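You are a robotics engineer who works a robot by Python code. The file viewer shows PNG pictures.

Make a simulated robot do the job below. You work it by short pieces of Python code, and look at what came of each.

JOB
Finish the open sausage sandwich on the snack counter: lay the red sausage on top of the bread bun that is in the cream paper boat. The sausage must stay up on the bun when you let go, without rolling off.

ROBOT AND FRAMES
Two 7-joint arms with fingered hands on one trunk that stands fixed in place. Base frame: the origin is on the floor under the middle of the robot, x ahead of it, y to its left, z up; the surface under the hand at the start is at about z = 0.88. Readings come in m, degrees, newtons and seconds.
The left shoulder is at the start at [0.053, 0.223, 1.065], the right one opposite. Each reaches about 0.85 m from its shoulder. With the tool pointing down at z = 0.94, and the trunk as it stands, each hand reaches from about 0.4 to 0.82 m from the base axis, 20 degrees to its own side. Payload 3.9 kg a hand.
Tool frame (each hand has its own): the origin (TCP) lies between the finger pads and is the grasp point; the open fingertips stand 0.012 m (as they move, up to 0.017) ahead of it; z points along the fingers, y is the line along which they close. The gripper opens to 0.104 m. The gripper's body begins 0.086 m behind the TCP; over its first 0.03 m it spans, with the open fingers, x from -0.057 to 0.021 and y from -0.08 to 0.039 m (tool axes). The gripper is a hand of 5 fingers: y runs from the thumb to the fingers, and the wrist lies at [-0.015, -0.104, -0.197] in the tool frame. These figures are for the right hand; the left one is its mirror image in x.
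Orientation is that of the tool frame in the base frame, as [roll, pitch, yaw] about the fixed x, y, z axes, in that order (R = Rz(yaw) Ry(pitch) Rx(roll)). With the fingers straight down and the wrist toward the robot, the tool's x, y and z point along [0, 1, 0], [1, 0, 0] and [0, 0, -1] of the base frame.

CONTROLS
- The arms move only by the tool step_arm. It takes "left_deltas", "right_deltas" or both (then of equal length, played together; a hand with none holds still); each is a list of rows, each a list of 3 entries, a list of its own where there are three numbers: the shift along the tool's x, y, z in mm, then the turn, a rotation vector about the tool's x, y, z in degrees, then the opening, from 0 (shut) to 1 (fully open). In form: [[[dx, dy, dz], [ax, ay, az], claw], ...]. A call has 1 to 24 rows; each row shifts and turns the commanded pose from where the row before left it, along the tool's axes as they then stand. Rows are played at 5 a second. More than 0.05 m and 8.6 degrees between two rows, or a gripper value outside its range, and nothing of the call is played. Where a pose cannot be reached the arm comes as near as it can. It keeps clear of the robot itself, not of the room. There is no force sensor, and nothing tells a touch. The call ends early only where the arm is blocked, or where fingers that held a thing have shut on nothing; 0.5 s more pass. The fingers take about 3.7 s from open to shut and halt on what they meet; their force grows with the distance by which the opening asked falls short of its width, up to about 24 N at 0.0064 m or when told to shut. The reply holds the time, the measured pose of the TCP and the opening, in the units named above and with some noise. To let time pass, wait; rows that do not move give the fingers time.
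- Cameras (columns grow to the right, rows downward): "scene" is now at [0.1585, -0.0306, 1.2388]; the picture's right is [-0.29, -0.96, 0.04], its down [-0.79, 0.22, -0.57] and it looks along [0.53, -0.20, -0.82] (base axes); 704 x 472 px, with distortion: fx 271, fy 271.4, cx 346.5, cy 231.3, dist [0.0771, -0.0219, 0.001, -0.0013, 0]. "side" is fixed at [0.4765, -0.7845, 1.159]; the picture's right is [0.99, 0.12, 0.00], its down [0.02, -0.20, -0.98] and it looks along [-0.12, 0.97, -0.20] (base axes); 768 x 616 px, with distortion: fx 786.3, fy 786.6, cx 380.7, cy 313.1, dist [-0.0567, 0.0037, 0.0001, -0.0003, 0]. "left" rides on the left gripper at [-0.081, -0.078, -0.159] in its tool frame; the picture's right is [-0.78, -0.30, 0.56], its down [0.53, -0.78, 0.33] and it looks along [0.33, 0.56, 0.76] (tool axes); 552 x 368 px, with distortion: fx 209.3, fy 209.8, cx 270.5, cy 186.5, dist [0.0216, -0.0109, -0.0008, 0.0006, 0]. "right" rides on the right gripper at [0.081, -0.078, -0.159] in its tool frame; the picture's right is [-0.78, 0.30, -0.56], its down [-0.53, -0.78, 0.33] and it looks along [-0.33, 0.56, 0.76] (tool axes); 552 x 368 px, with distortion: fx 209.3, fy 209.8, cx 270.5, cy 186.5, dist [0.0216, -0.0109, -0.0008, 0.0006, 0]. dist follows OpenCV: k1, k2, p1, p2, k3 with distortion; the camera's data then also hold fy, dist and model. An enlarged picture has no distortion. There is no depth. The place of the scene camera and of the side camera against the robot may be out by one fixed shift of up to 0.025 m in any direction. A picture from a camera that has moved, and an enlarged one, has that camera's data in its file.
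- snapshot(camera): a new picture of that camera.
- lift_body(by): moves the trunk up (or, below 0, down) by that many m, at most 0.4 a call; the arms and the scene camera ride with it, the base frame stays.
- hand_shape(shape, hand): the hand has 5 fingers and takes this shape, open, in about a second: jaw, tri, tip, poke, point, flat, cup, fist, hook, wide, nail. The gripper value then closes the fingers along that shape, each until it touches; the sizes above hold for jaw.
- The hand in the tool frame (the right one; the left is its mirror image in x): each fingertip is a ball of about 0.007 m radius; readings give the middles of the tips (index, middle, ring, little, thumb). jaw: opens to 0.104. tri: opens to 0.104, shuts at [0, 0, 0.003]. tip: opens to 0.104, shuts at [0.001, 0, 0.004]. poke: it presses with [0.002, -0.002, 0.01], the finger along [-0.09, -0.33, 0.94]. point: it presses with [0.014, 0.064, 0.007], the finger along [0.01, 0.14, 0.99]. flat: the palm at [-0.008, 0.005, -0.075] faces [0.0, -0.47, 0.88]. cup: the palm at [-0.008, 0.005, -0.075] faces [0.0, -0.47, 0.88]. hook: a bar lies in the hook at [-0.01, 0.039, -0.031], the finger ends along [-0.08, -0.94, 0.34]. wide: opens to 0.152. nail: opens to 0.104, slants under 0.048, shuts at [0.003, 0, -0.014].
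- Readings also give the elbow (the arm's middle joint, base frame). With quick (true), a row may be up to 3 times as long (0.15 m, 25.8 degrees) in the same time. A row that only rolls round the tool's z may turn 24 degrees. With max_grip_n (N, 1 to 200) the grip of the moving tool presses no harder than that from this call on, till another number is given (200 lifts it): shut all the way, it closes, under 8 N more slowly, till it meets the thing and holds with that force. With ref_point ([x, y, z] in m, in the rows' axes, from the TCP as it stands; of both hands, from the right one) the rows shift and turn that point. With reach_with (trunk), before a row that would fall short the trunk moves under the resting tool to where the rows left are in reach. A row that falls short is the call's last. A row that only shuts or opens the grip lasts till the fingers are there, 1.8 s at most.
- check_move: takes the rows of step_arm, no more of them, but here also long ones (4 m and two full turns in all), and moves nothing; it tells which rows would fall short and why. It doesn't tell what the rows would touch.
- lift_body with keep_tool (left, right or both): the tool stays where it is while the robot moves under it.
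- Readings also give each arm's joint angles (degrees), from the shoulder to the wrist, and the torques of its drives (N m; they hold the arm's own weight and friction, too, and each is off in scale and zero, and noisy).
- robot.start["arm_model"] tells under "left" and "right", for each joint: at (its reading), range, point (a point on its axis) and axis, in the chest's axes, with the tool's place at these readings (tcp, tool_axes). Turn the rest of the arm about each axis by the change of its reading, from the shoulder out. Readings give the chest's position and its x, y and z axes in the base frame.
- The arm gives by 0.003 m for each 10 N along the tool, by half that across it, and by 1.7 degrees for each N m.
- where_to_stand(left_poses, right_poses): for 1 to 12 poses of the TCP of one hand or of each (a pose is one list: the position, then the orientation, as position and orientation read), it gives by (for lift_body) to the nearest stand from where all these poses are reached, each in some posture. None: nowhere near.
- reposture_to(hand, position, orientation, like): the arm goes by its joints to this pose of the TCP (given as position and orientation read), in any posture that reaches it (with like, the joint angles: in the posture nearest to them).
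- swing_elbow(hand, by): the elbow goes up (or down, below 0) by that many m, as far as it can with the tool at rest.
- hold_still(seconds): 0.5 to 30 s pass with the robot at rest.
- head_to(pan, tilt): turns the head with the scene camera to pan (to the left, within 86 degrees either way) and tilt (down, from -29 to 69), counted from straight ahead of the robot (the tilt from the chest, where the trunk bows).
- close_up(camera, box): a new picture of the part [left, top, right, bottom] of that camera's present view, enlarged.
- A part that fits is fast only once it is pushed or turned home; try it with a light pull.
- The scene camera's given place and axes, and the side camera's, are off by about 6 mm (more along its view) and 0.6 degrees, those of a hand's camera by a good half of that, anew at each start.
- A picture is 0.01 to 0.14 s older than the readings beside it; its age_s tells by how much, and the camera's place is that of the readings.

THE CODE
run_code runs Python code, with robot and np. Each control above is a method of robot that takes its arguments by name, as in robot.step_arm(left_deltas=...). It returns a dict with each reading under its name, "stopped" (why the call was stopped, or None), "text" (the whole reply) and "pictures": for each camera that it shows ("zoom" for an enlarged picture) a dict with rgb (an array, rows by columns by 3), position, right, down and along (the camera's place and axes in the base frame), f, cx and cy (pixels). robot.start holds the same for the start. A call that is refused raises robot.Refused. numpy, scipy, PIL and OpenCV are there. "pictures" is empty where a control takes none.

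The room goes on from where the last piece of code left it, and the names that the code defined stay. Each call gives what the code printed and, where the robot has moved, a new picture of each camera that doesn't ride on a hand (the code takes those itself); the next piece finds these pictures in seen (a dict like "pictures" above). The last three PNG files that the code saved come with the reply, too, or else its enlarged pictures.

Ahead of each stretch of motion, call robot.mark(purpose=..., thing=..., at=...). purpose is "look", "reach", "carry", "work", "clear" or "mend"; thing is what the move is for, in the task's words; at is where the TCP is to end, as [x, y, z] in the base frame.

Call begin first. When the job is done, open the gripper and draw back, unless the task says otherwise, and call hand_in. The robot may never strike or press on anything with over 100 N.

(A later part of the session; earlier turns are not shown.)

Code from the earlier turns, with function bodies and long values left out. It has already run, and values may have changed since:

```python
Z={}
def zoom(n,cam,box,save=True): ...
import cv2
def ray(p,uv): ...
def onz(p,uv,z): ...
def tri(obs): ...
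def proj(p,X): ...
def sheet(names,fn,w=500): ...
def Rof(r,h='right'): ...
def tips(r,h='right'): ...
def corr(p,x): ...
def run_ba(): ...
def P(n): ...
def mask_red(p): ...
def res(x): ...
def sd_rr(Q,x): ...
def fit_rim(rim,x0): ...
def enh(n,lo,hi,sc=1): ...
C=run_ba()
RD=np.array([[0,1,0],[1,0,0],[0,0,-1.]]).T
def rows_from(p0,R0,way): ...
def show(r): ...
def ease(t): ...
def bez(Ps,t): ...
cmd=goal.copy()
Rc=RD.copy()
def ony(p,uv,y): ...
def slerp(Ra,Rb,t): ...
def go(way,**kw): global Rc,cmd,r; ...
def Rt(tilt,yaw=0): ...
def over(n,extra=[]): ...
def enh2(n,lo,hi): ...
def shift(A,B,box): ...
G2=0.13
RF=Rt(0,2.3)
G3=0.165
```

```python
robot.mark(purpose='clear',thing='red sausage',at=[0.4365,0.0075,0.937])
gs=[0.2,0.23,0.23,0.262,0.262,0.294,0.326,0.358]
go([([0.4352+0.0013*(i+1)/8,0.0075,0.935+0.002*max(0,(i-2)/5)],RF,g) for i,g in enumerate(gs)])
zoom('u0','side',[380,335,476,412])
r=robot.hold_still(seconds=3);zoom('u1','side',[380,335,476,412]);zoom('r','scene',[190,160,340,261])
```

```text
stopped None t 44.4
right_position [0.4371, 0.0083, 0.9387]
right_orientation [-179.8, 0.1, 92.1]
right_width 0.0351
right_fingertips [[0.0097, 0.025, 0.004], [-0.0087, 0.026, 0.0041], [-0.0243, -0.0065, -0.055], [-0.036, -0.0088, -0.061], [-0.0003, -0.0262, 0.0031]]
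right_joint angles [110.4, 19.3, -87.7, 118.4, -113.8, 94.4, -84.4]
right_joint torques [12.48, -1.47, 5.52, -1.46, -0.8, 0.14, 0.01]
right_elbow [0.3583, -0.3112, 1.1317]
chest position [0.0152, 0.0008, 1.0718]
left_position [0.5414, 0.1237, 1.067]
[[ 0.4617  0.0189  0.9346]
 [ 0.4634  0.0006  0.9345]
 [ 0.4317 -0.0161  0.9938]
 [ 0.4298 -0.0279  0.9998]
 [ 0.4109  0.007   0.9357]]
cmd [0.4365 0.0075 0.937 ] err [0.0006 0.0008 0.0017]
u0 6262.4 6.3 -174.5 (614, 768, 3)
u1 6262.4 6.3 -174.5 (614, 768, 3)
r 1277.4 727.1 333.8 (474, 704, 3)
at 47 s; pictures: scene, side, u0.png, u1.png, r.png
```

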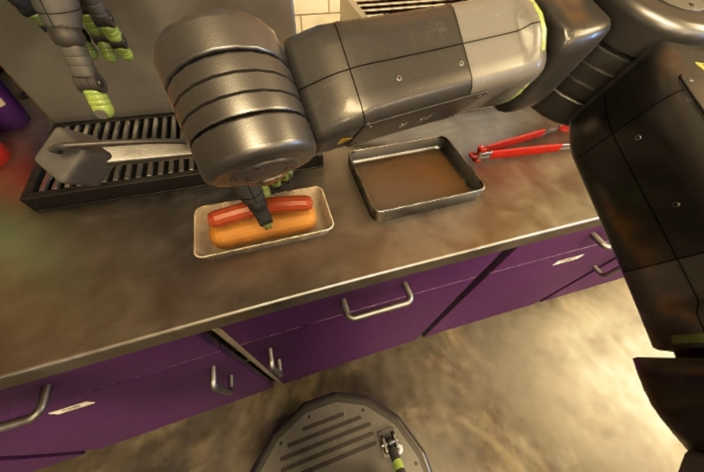

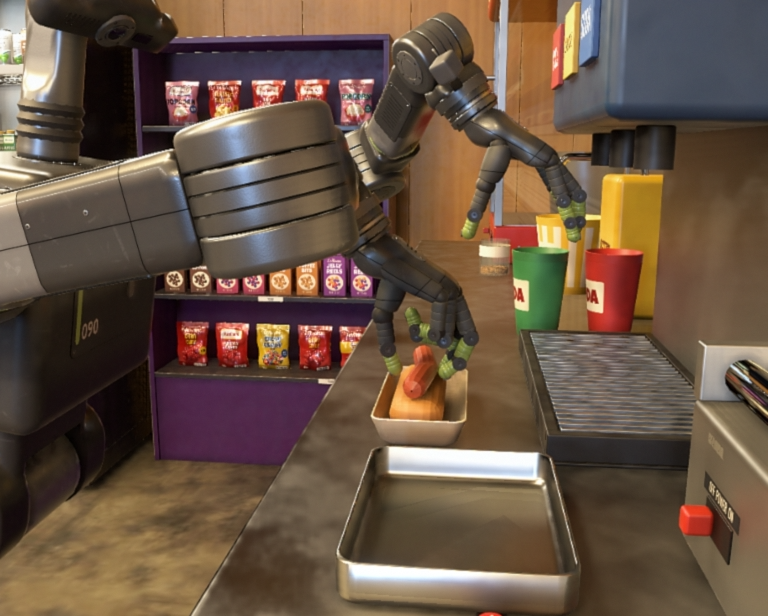

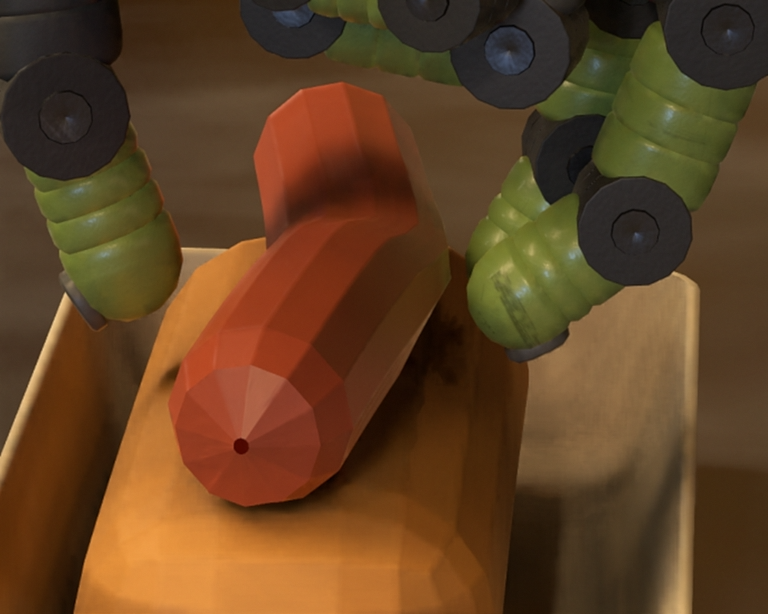

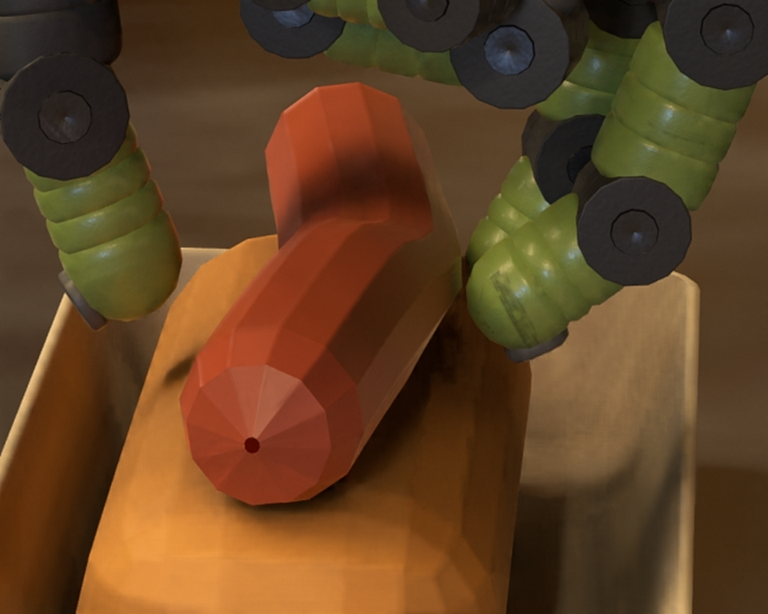

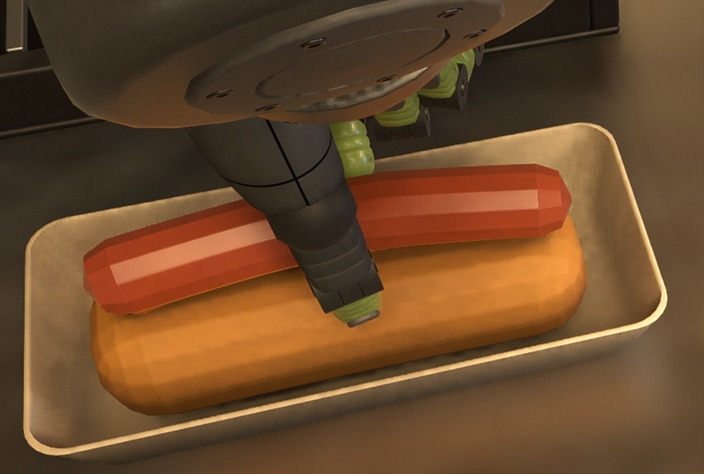

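```python
def tipdot(p):
    im=p['rgb'].astype(np.float32);g=cv2.GaussianBlur(im.sum(2),(0,0),3)-cv2.GaussianBlur(im.sum(2),(0,0),10)
    sub=g[410:480,180:400];v,u=np.unravel_index(sub.argmin(),sub.shape);v+=410;u+=180
    w=np.clip(-g[v-8:v+9,u-8:u+9]+0.5*g[v,u],0,None);yy,xx=np.mgrid[v-8:v+9,u-8:u+9]
    uv=((w*xx).sum()/w.sum(),(w*yy).sum()/w.sum());return np.round(uv,1),np.round(ony(corr(p,C['side']),uv,-0.063)*1000,2)
print(tipdot(Z['u0']),tipdot(Z['u1']))
for i in range(3):
    r=robot.hold_still(seconds=1.5);p=zoom('u2','side',[380,335,476,412]);print(r['time'],tipdot(p))
```

```text
(array([240.6, 445.8]), array([431.84, -63.  , 932.03])) (array([251.6, 444.7]), array([433.14, -63.  , 932.21]))
u2 6262.4 6.3 -174.5 (614, 768, 3)
48.9 (array([251.6, 444.7]), array([433.14, -63.  , 932.21]))
u2 6262.4 6.3 -174.5 (614, 768, 3)
50.4 (array([251.6, 444.7]), array([433.14, -63.  , 932.21]))
u2 6262.4 6.3 -174.5 (614, 768, 3)
51.9 (array([251.5, 444.7]), array([433.14, -63.  , 932.21]))
at 52 s; pictures: scene, side, u2.png
```

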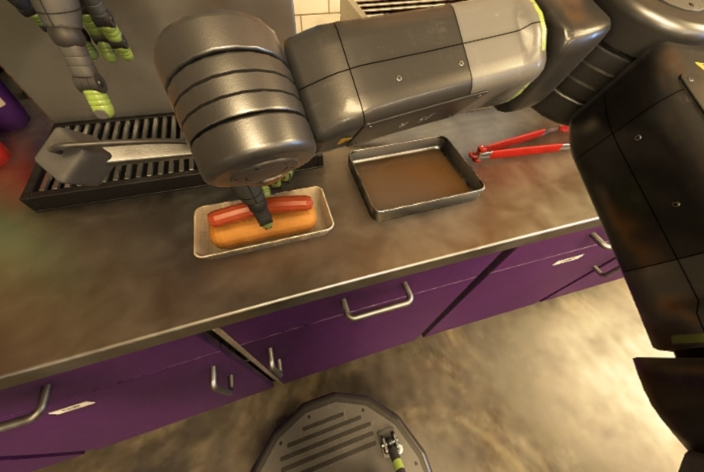

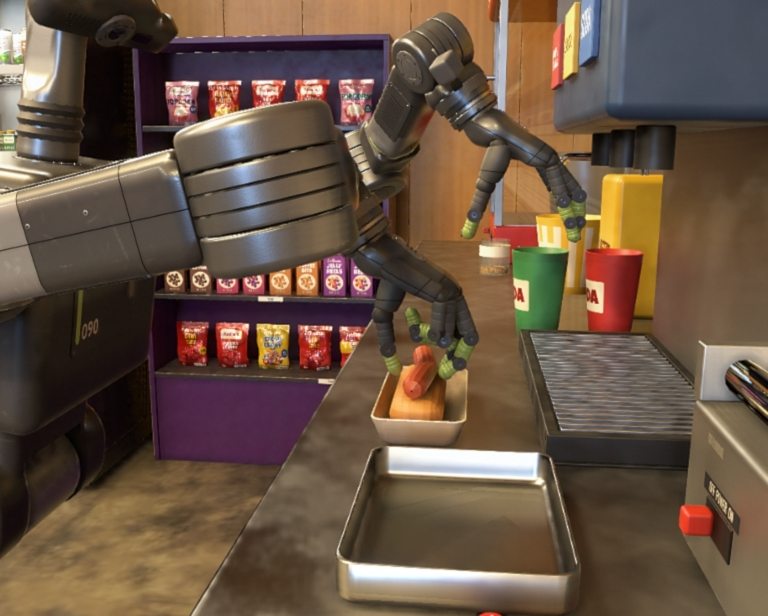

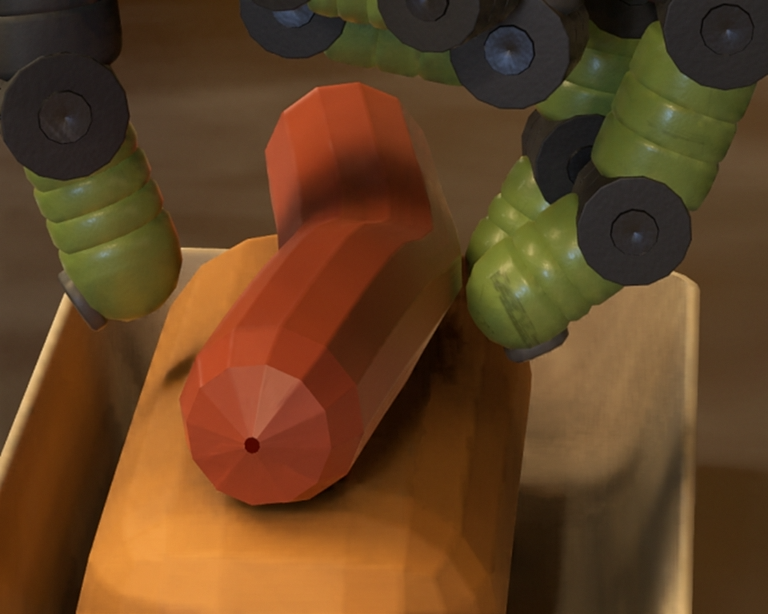

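```python
go([([0.4368,0.0075,0.937],RF,0.39),([0.4372,0.0075,0.9375],RF,0.425)])
p=zoom('u2','side',[380,335,476,412]);print(r['time'],tipdot(p))
for i in range(2):
    r=robot.hold_still(seconds=1.5);p=zoom('u2','side',[380,335,476,412]);print(r['time'],tipdot(p))
```

```text
stopped None t 52.8
right_position [0.4369, 0.0072, 0.9393]
right_orientation [-179.8, 0.1, 92.1]
right_width 0.0424
right_fingertips [[0.0091, 0.0295, 0.0046], [-0.0086, 0.0282, 0.0042], [-0.0243, -0.0065, -0.055], [-0.036, -0.0088, -0.061], [0.0001, -0.0288, 0.004]]
right_joint angles [110.5, 19.3, -87.6, 118.4, -113.7, 94.5, -84.4]
right_joint torques [12.93, -0.13, 5.97, -0.98, -0.79, 0.2, -0.03]
right_elbow [0.3583, -0.3112, 1.1317]
chest position [0.0152, 0.0008, 1.0719]
left_position [0.5413, 0.1237, 1.0671]
[[ 0.466   0.0174  0.9346]
 [ 0.4654 -0.0004  0.935 ]
 [ 0.4315 -0.0172  0.9944]
 [ 0.4296 -0.029   1.0004]
 [ 0.4081  0.0062  0.9354]]
cmd [0.4372 0.0075 0.9375] err [-0.0003 -0.0003  0.0018]
u2 6262.4 6.3 -174.5 (614, 768, 3)
52.8 (array([252.1, 444.7]), array([433.21, -63.  , 932.22]))
u2 6262.4 6.3 -174.5 (614, 768, 3)
54.3 (array([252.1, 444.7]), array([433.21, -63.  , 932.22]))
u2 6262.4 6.3 -174.5 (614, 768, 3)
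55.8 (array([252.1, 444.6]), array([433.21, -63.  , 932.22]))
at 56 s; pictures: scene, side, u2.png
```

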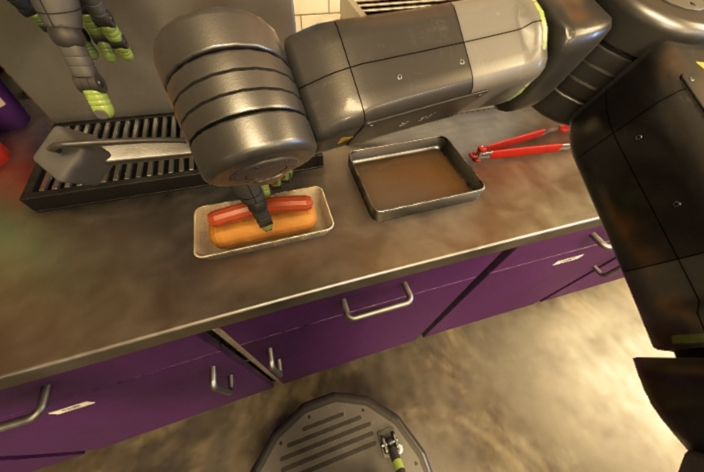

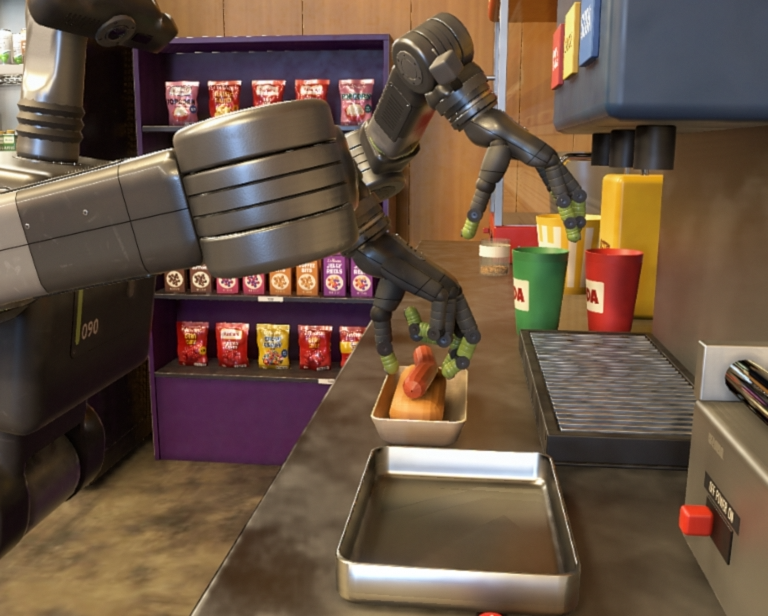

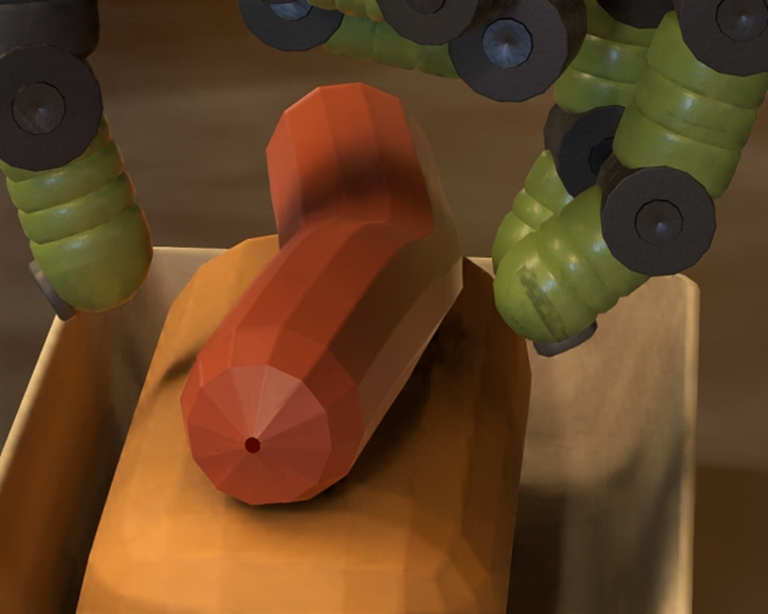

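```python
goal=np.array([0.45,-0.20,1.05]);robot.mark(purpose='clear',thing='red sausage',at=goal.tolist());N=14
way=[(bez([cmd,cmd+[0.003,0,0.07],cmd+[0.005,-0.06,0.10],goal],ease((i+1)/N)),slerp(RF,RD,ease((i+1)/N)),min(1,0.425+0.048*(i+1))) for i in range(N)]
t=robot.check_move(right_deltas=rows_from(cmd,Rc,way))['text'];print(t)
if t.startswith('every row is in reach'):
    go(way)
    p=zoom('u2','side',[380,335,476,412],False);print(r['time'],tipdot(p))
    r=robot.hold_still(seconds=5);p=zoom('u2','side',[380,335,476,412]);print(r['time'],tipdot(p))
    zoom('r','scene',[180,165,350,279]);zoom('t','left',[342,228,552,368])
```

```text
every row is in reach
right fingertips at the last pose, as now bent (base frame): [[0.479, -0.19, 1.047], [0.479, -0.207, 1.047], [0.443, -0.223, 1.106], [0.441, -0.234, 1.113], [0.42, -0.198, 1.048]]
stopped None t 59.8
right_position [0.4494, -0.1987, 1.0498]
right_orientation [-179.8, 0.0, 90.1]
right_width 0.1031
right_fingertips [[0.0087, 0.0572, 0.0033], [-0.0089, 0.0588, 0.004], [-0.0243, -0.0065, -0.055], [-0.036, -0.0088, -0.061], [-0.0001, -0.0587, 0.0022]]
right_joint angles [117.1, 54.2, -73.7, 121.2, -98.3, 96.4, -115.2]
right_joint torques [9.72, -3.4, 5.04, -2.31, -0.81, -0.13, 0.03]
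right_elbow [0.2457, -0.4773, 1.1389]
chest position [0.0146, -0.0014, 1.0702]
left_position [0.5422, 0.1216, 1.0668]
[[ 0.5066 -0.1899  1.0463]
 [ 0.5082 -0.2075  1.0456]
 [ 0.4431 -0.223   1.1048]
 [ 0.4409 -0.2347  1.1108]
 [ 0.3907 -0.1989  1.0478]]
cmd [ 0.45 -0.2   1.05] err [-0.0006  0.0013 -0.0002]
u2 6262.4 6.3 -174.5 (614, 768, 3)
59.8 (array([252.2, 444.6]), array([433.22, -63.  , 932.23]))
u2 6262.4 6.3 -174.5 (614, 768, 3)
64.8 (array([252.2, 444.6]), array([433.22, -63.  , 932.23]))
r 1131.2 683.0 275.2 (474, 704, 3)
t 534.9 -180.9 -103.0 (372, 552, 3)
at 65 s; pictures: scene, side, u2.png, r.png, t.png
```

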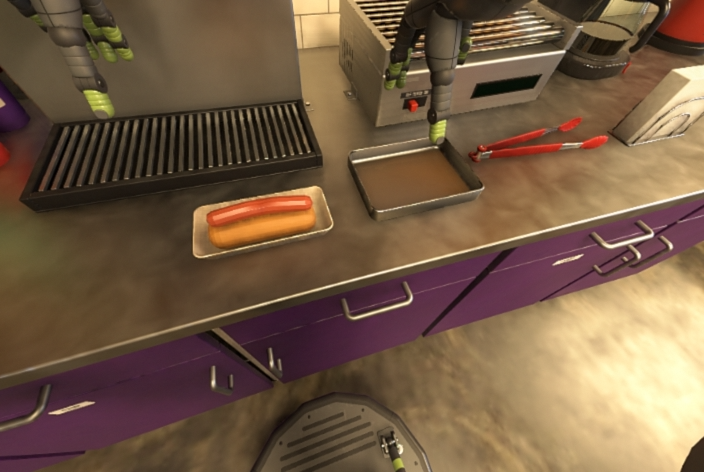

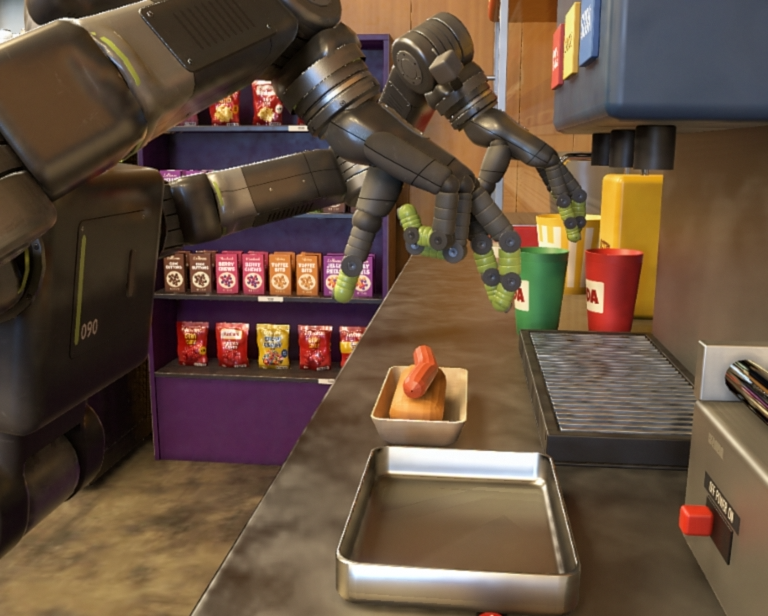

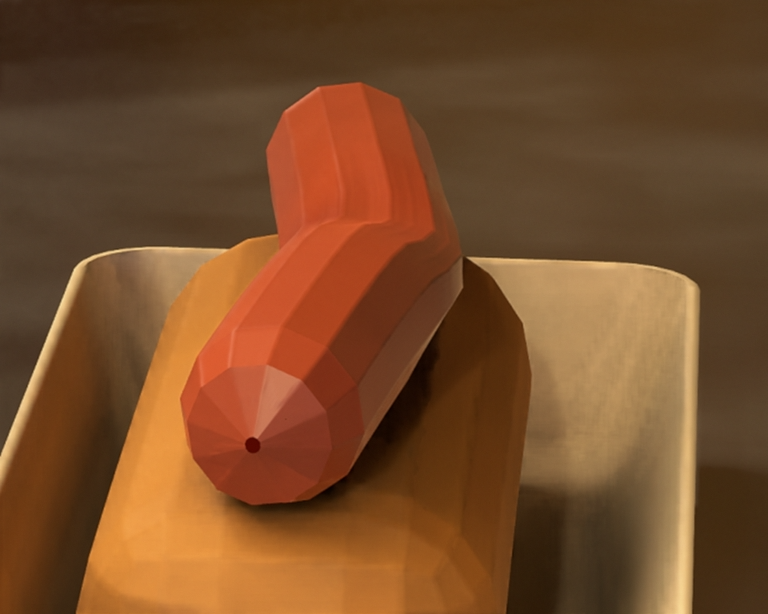

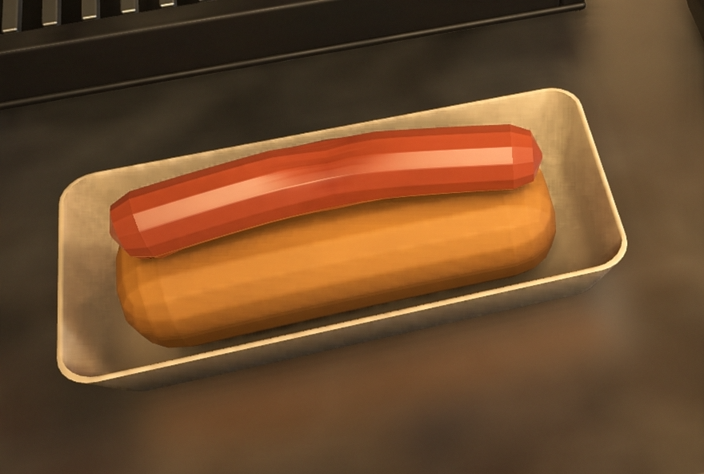

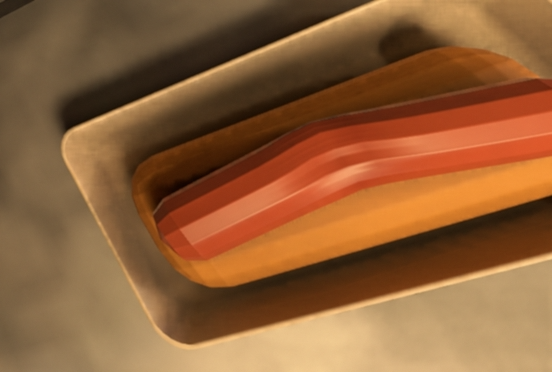

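Request:
hand_in()

```text
Handed in.
```

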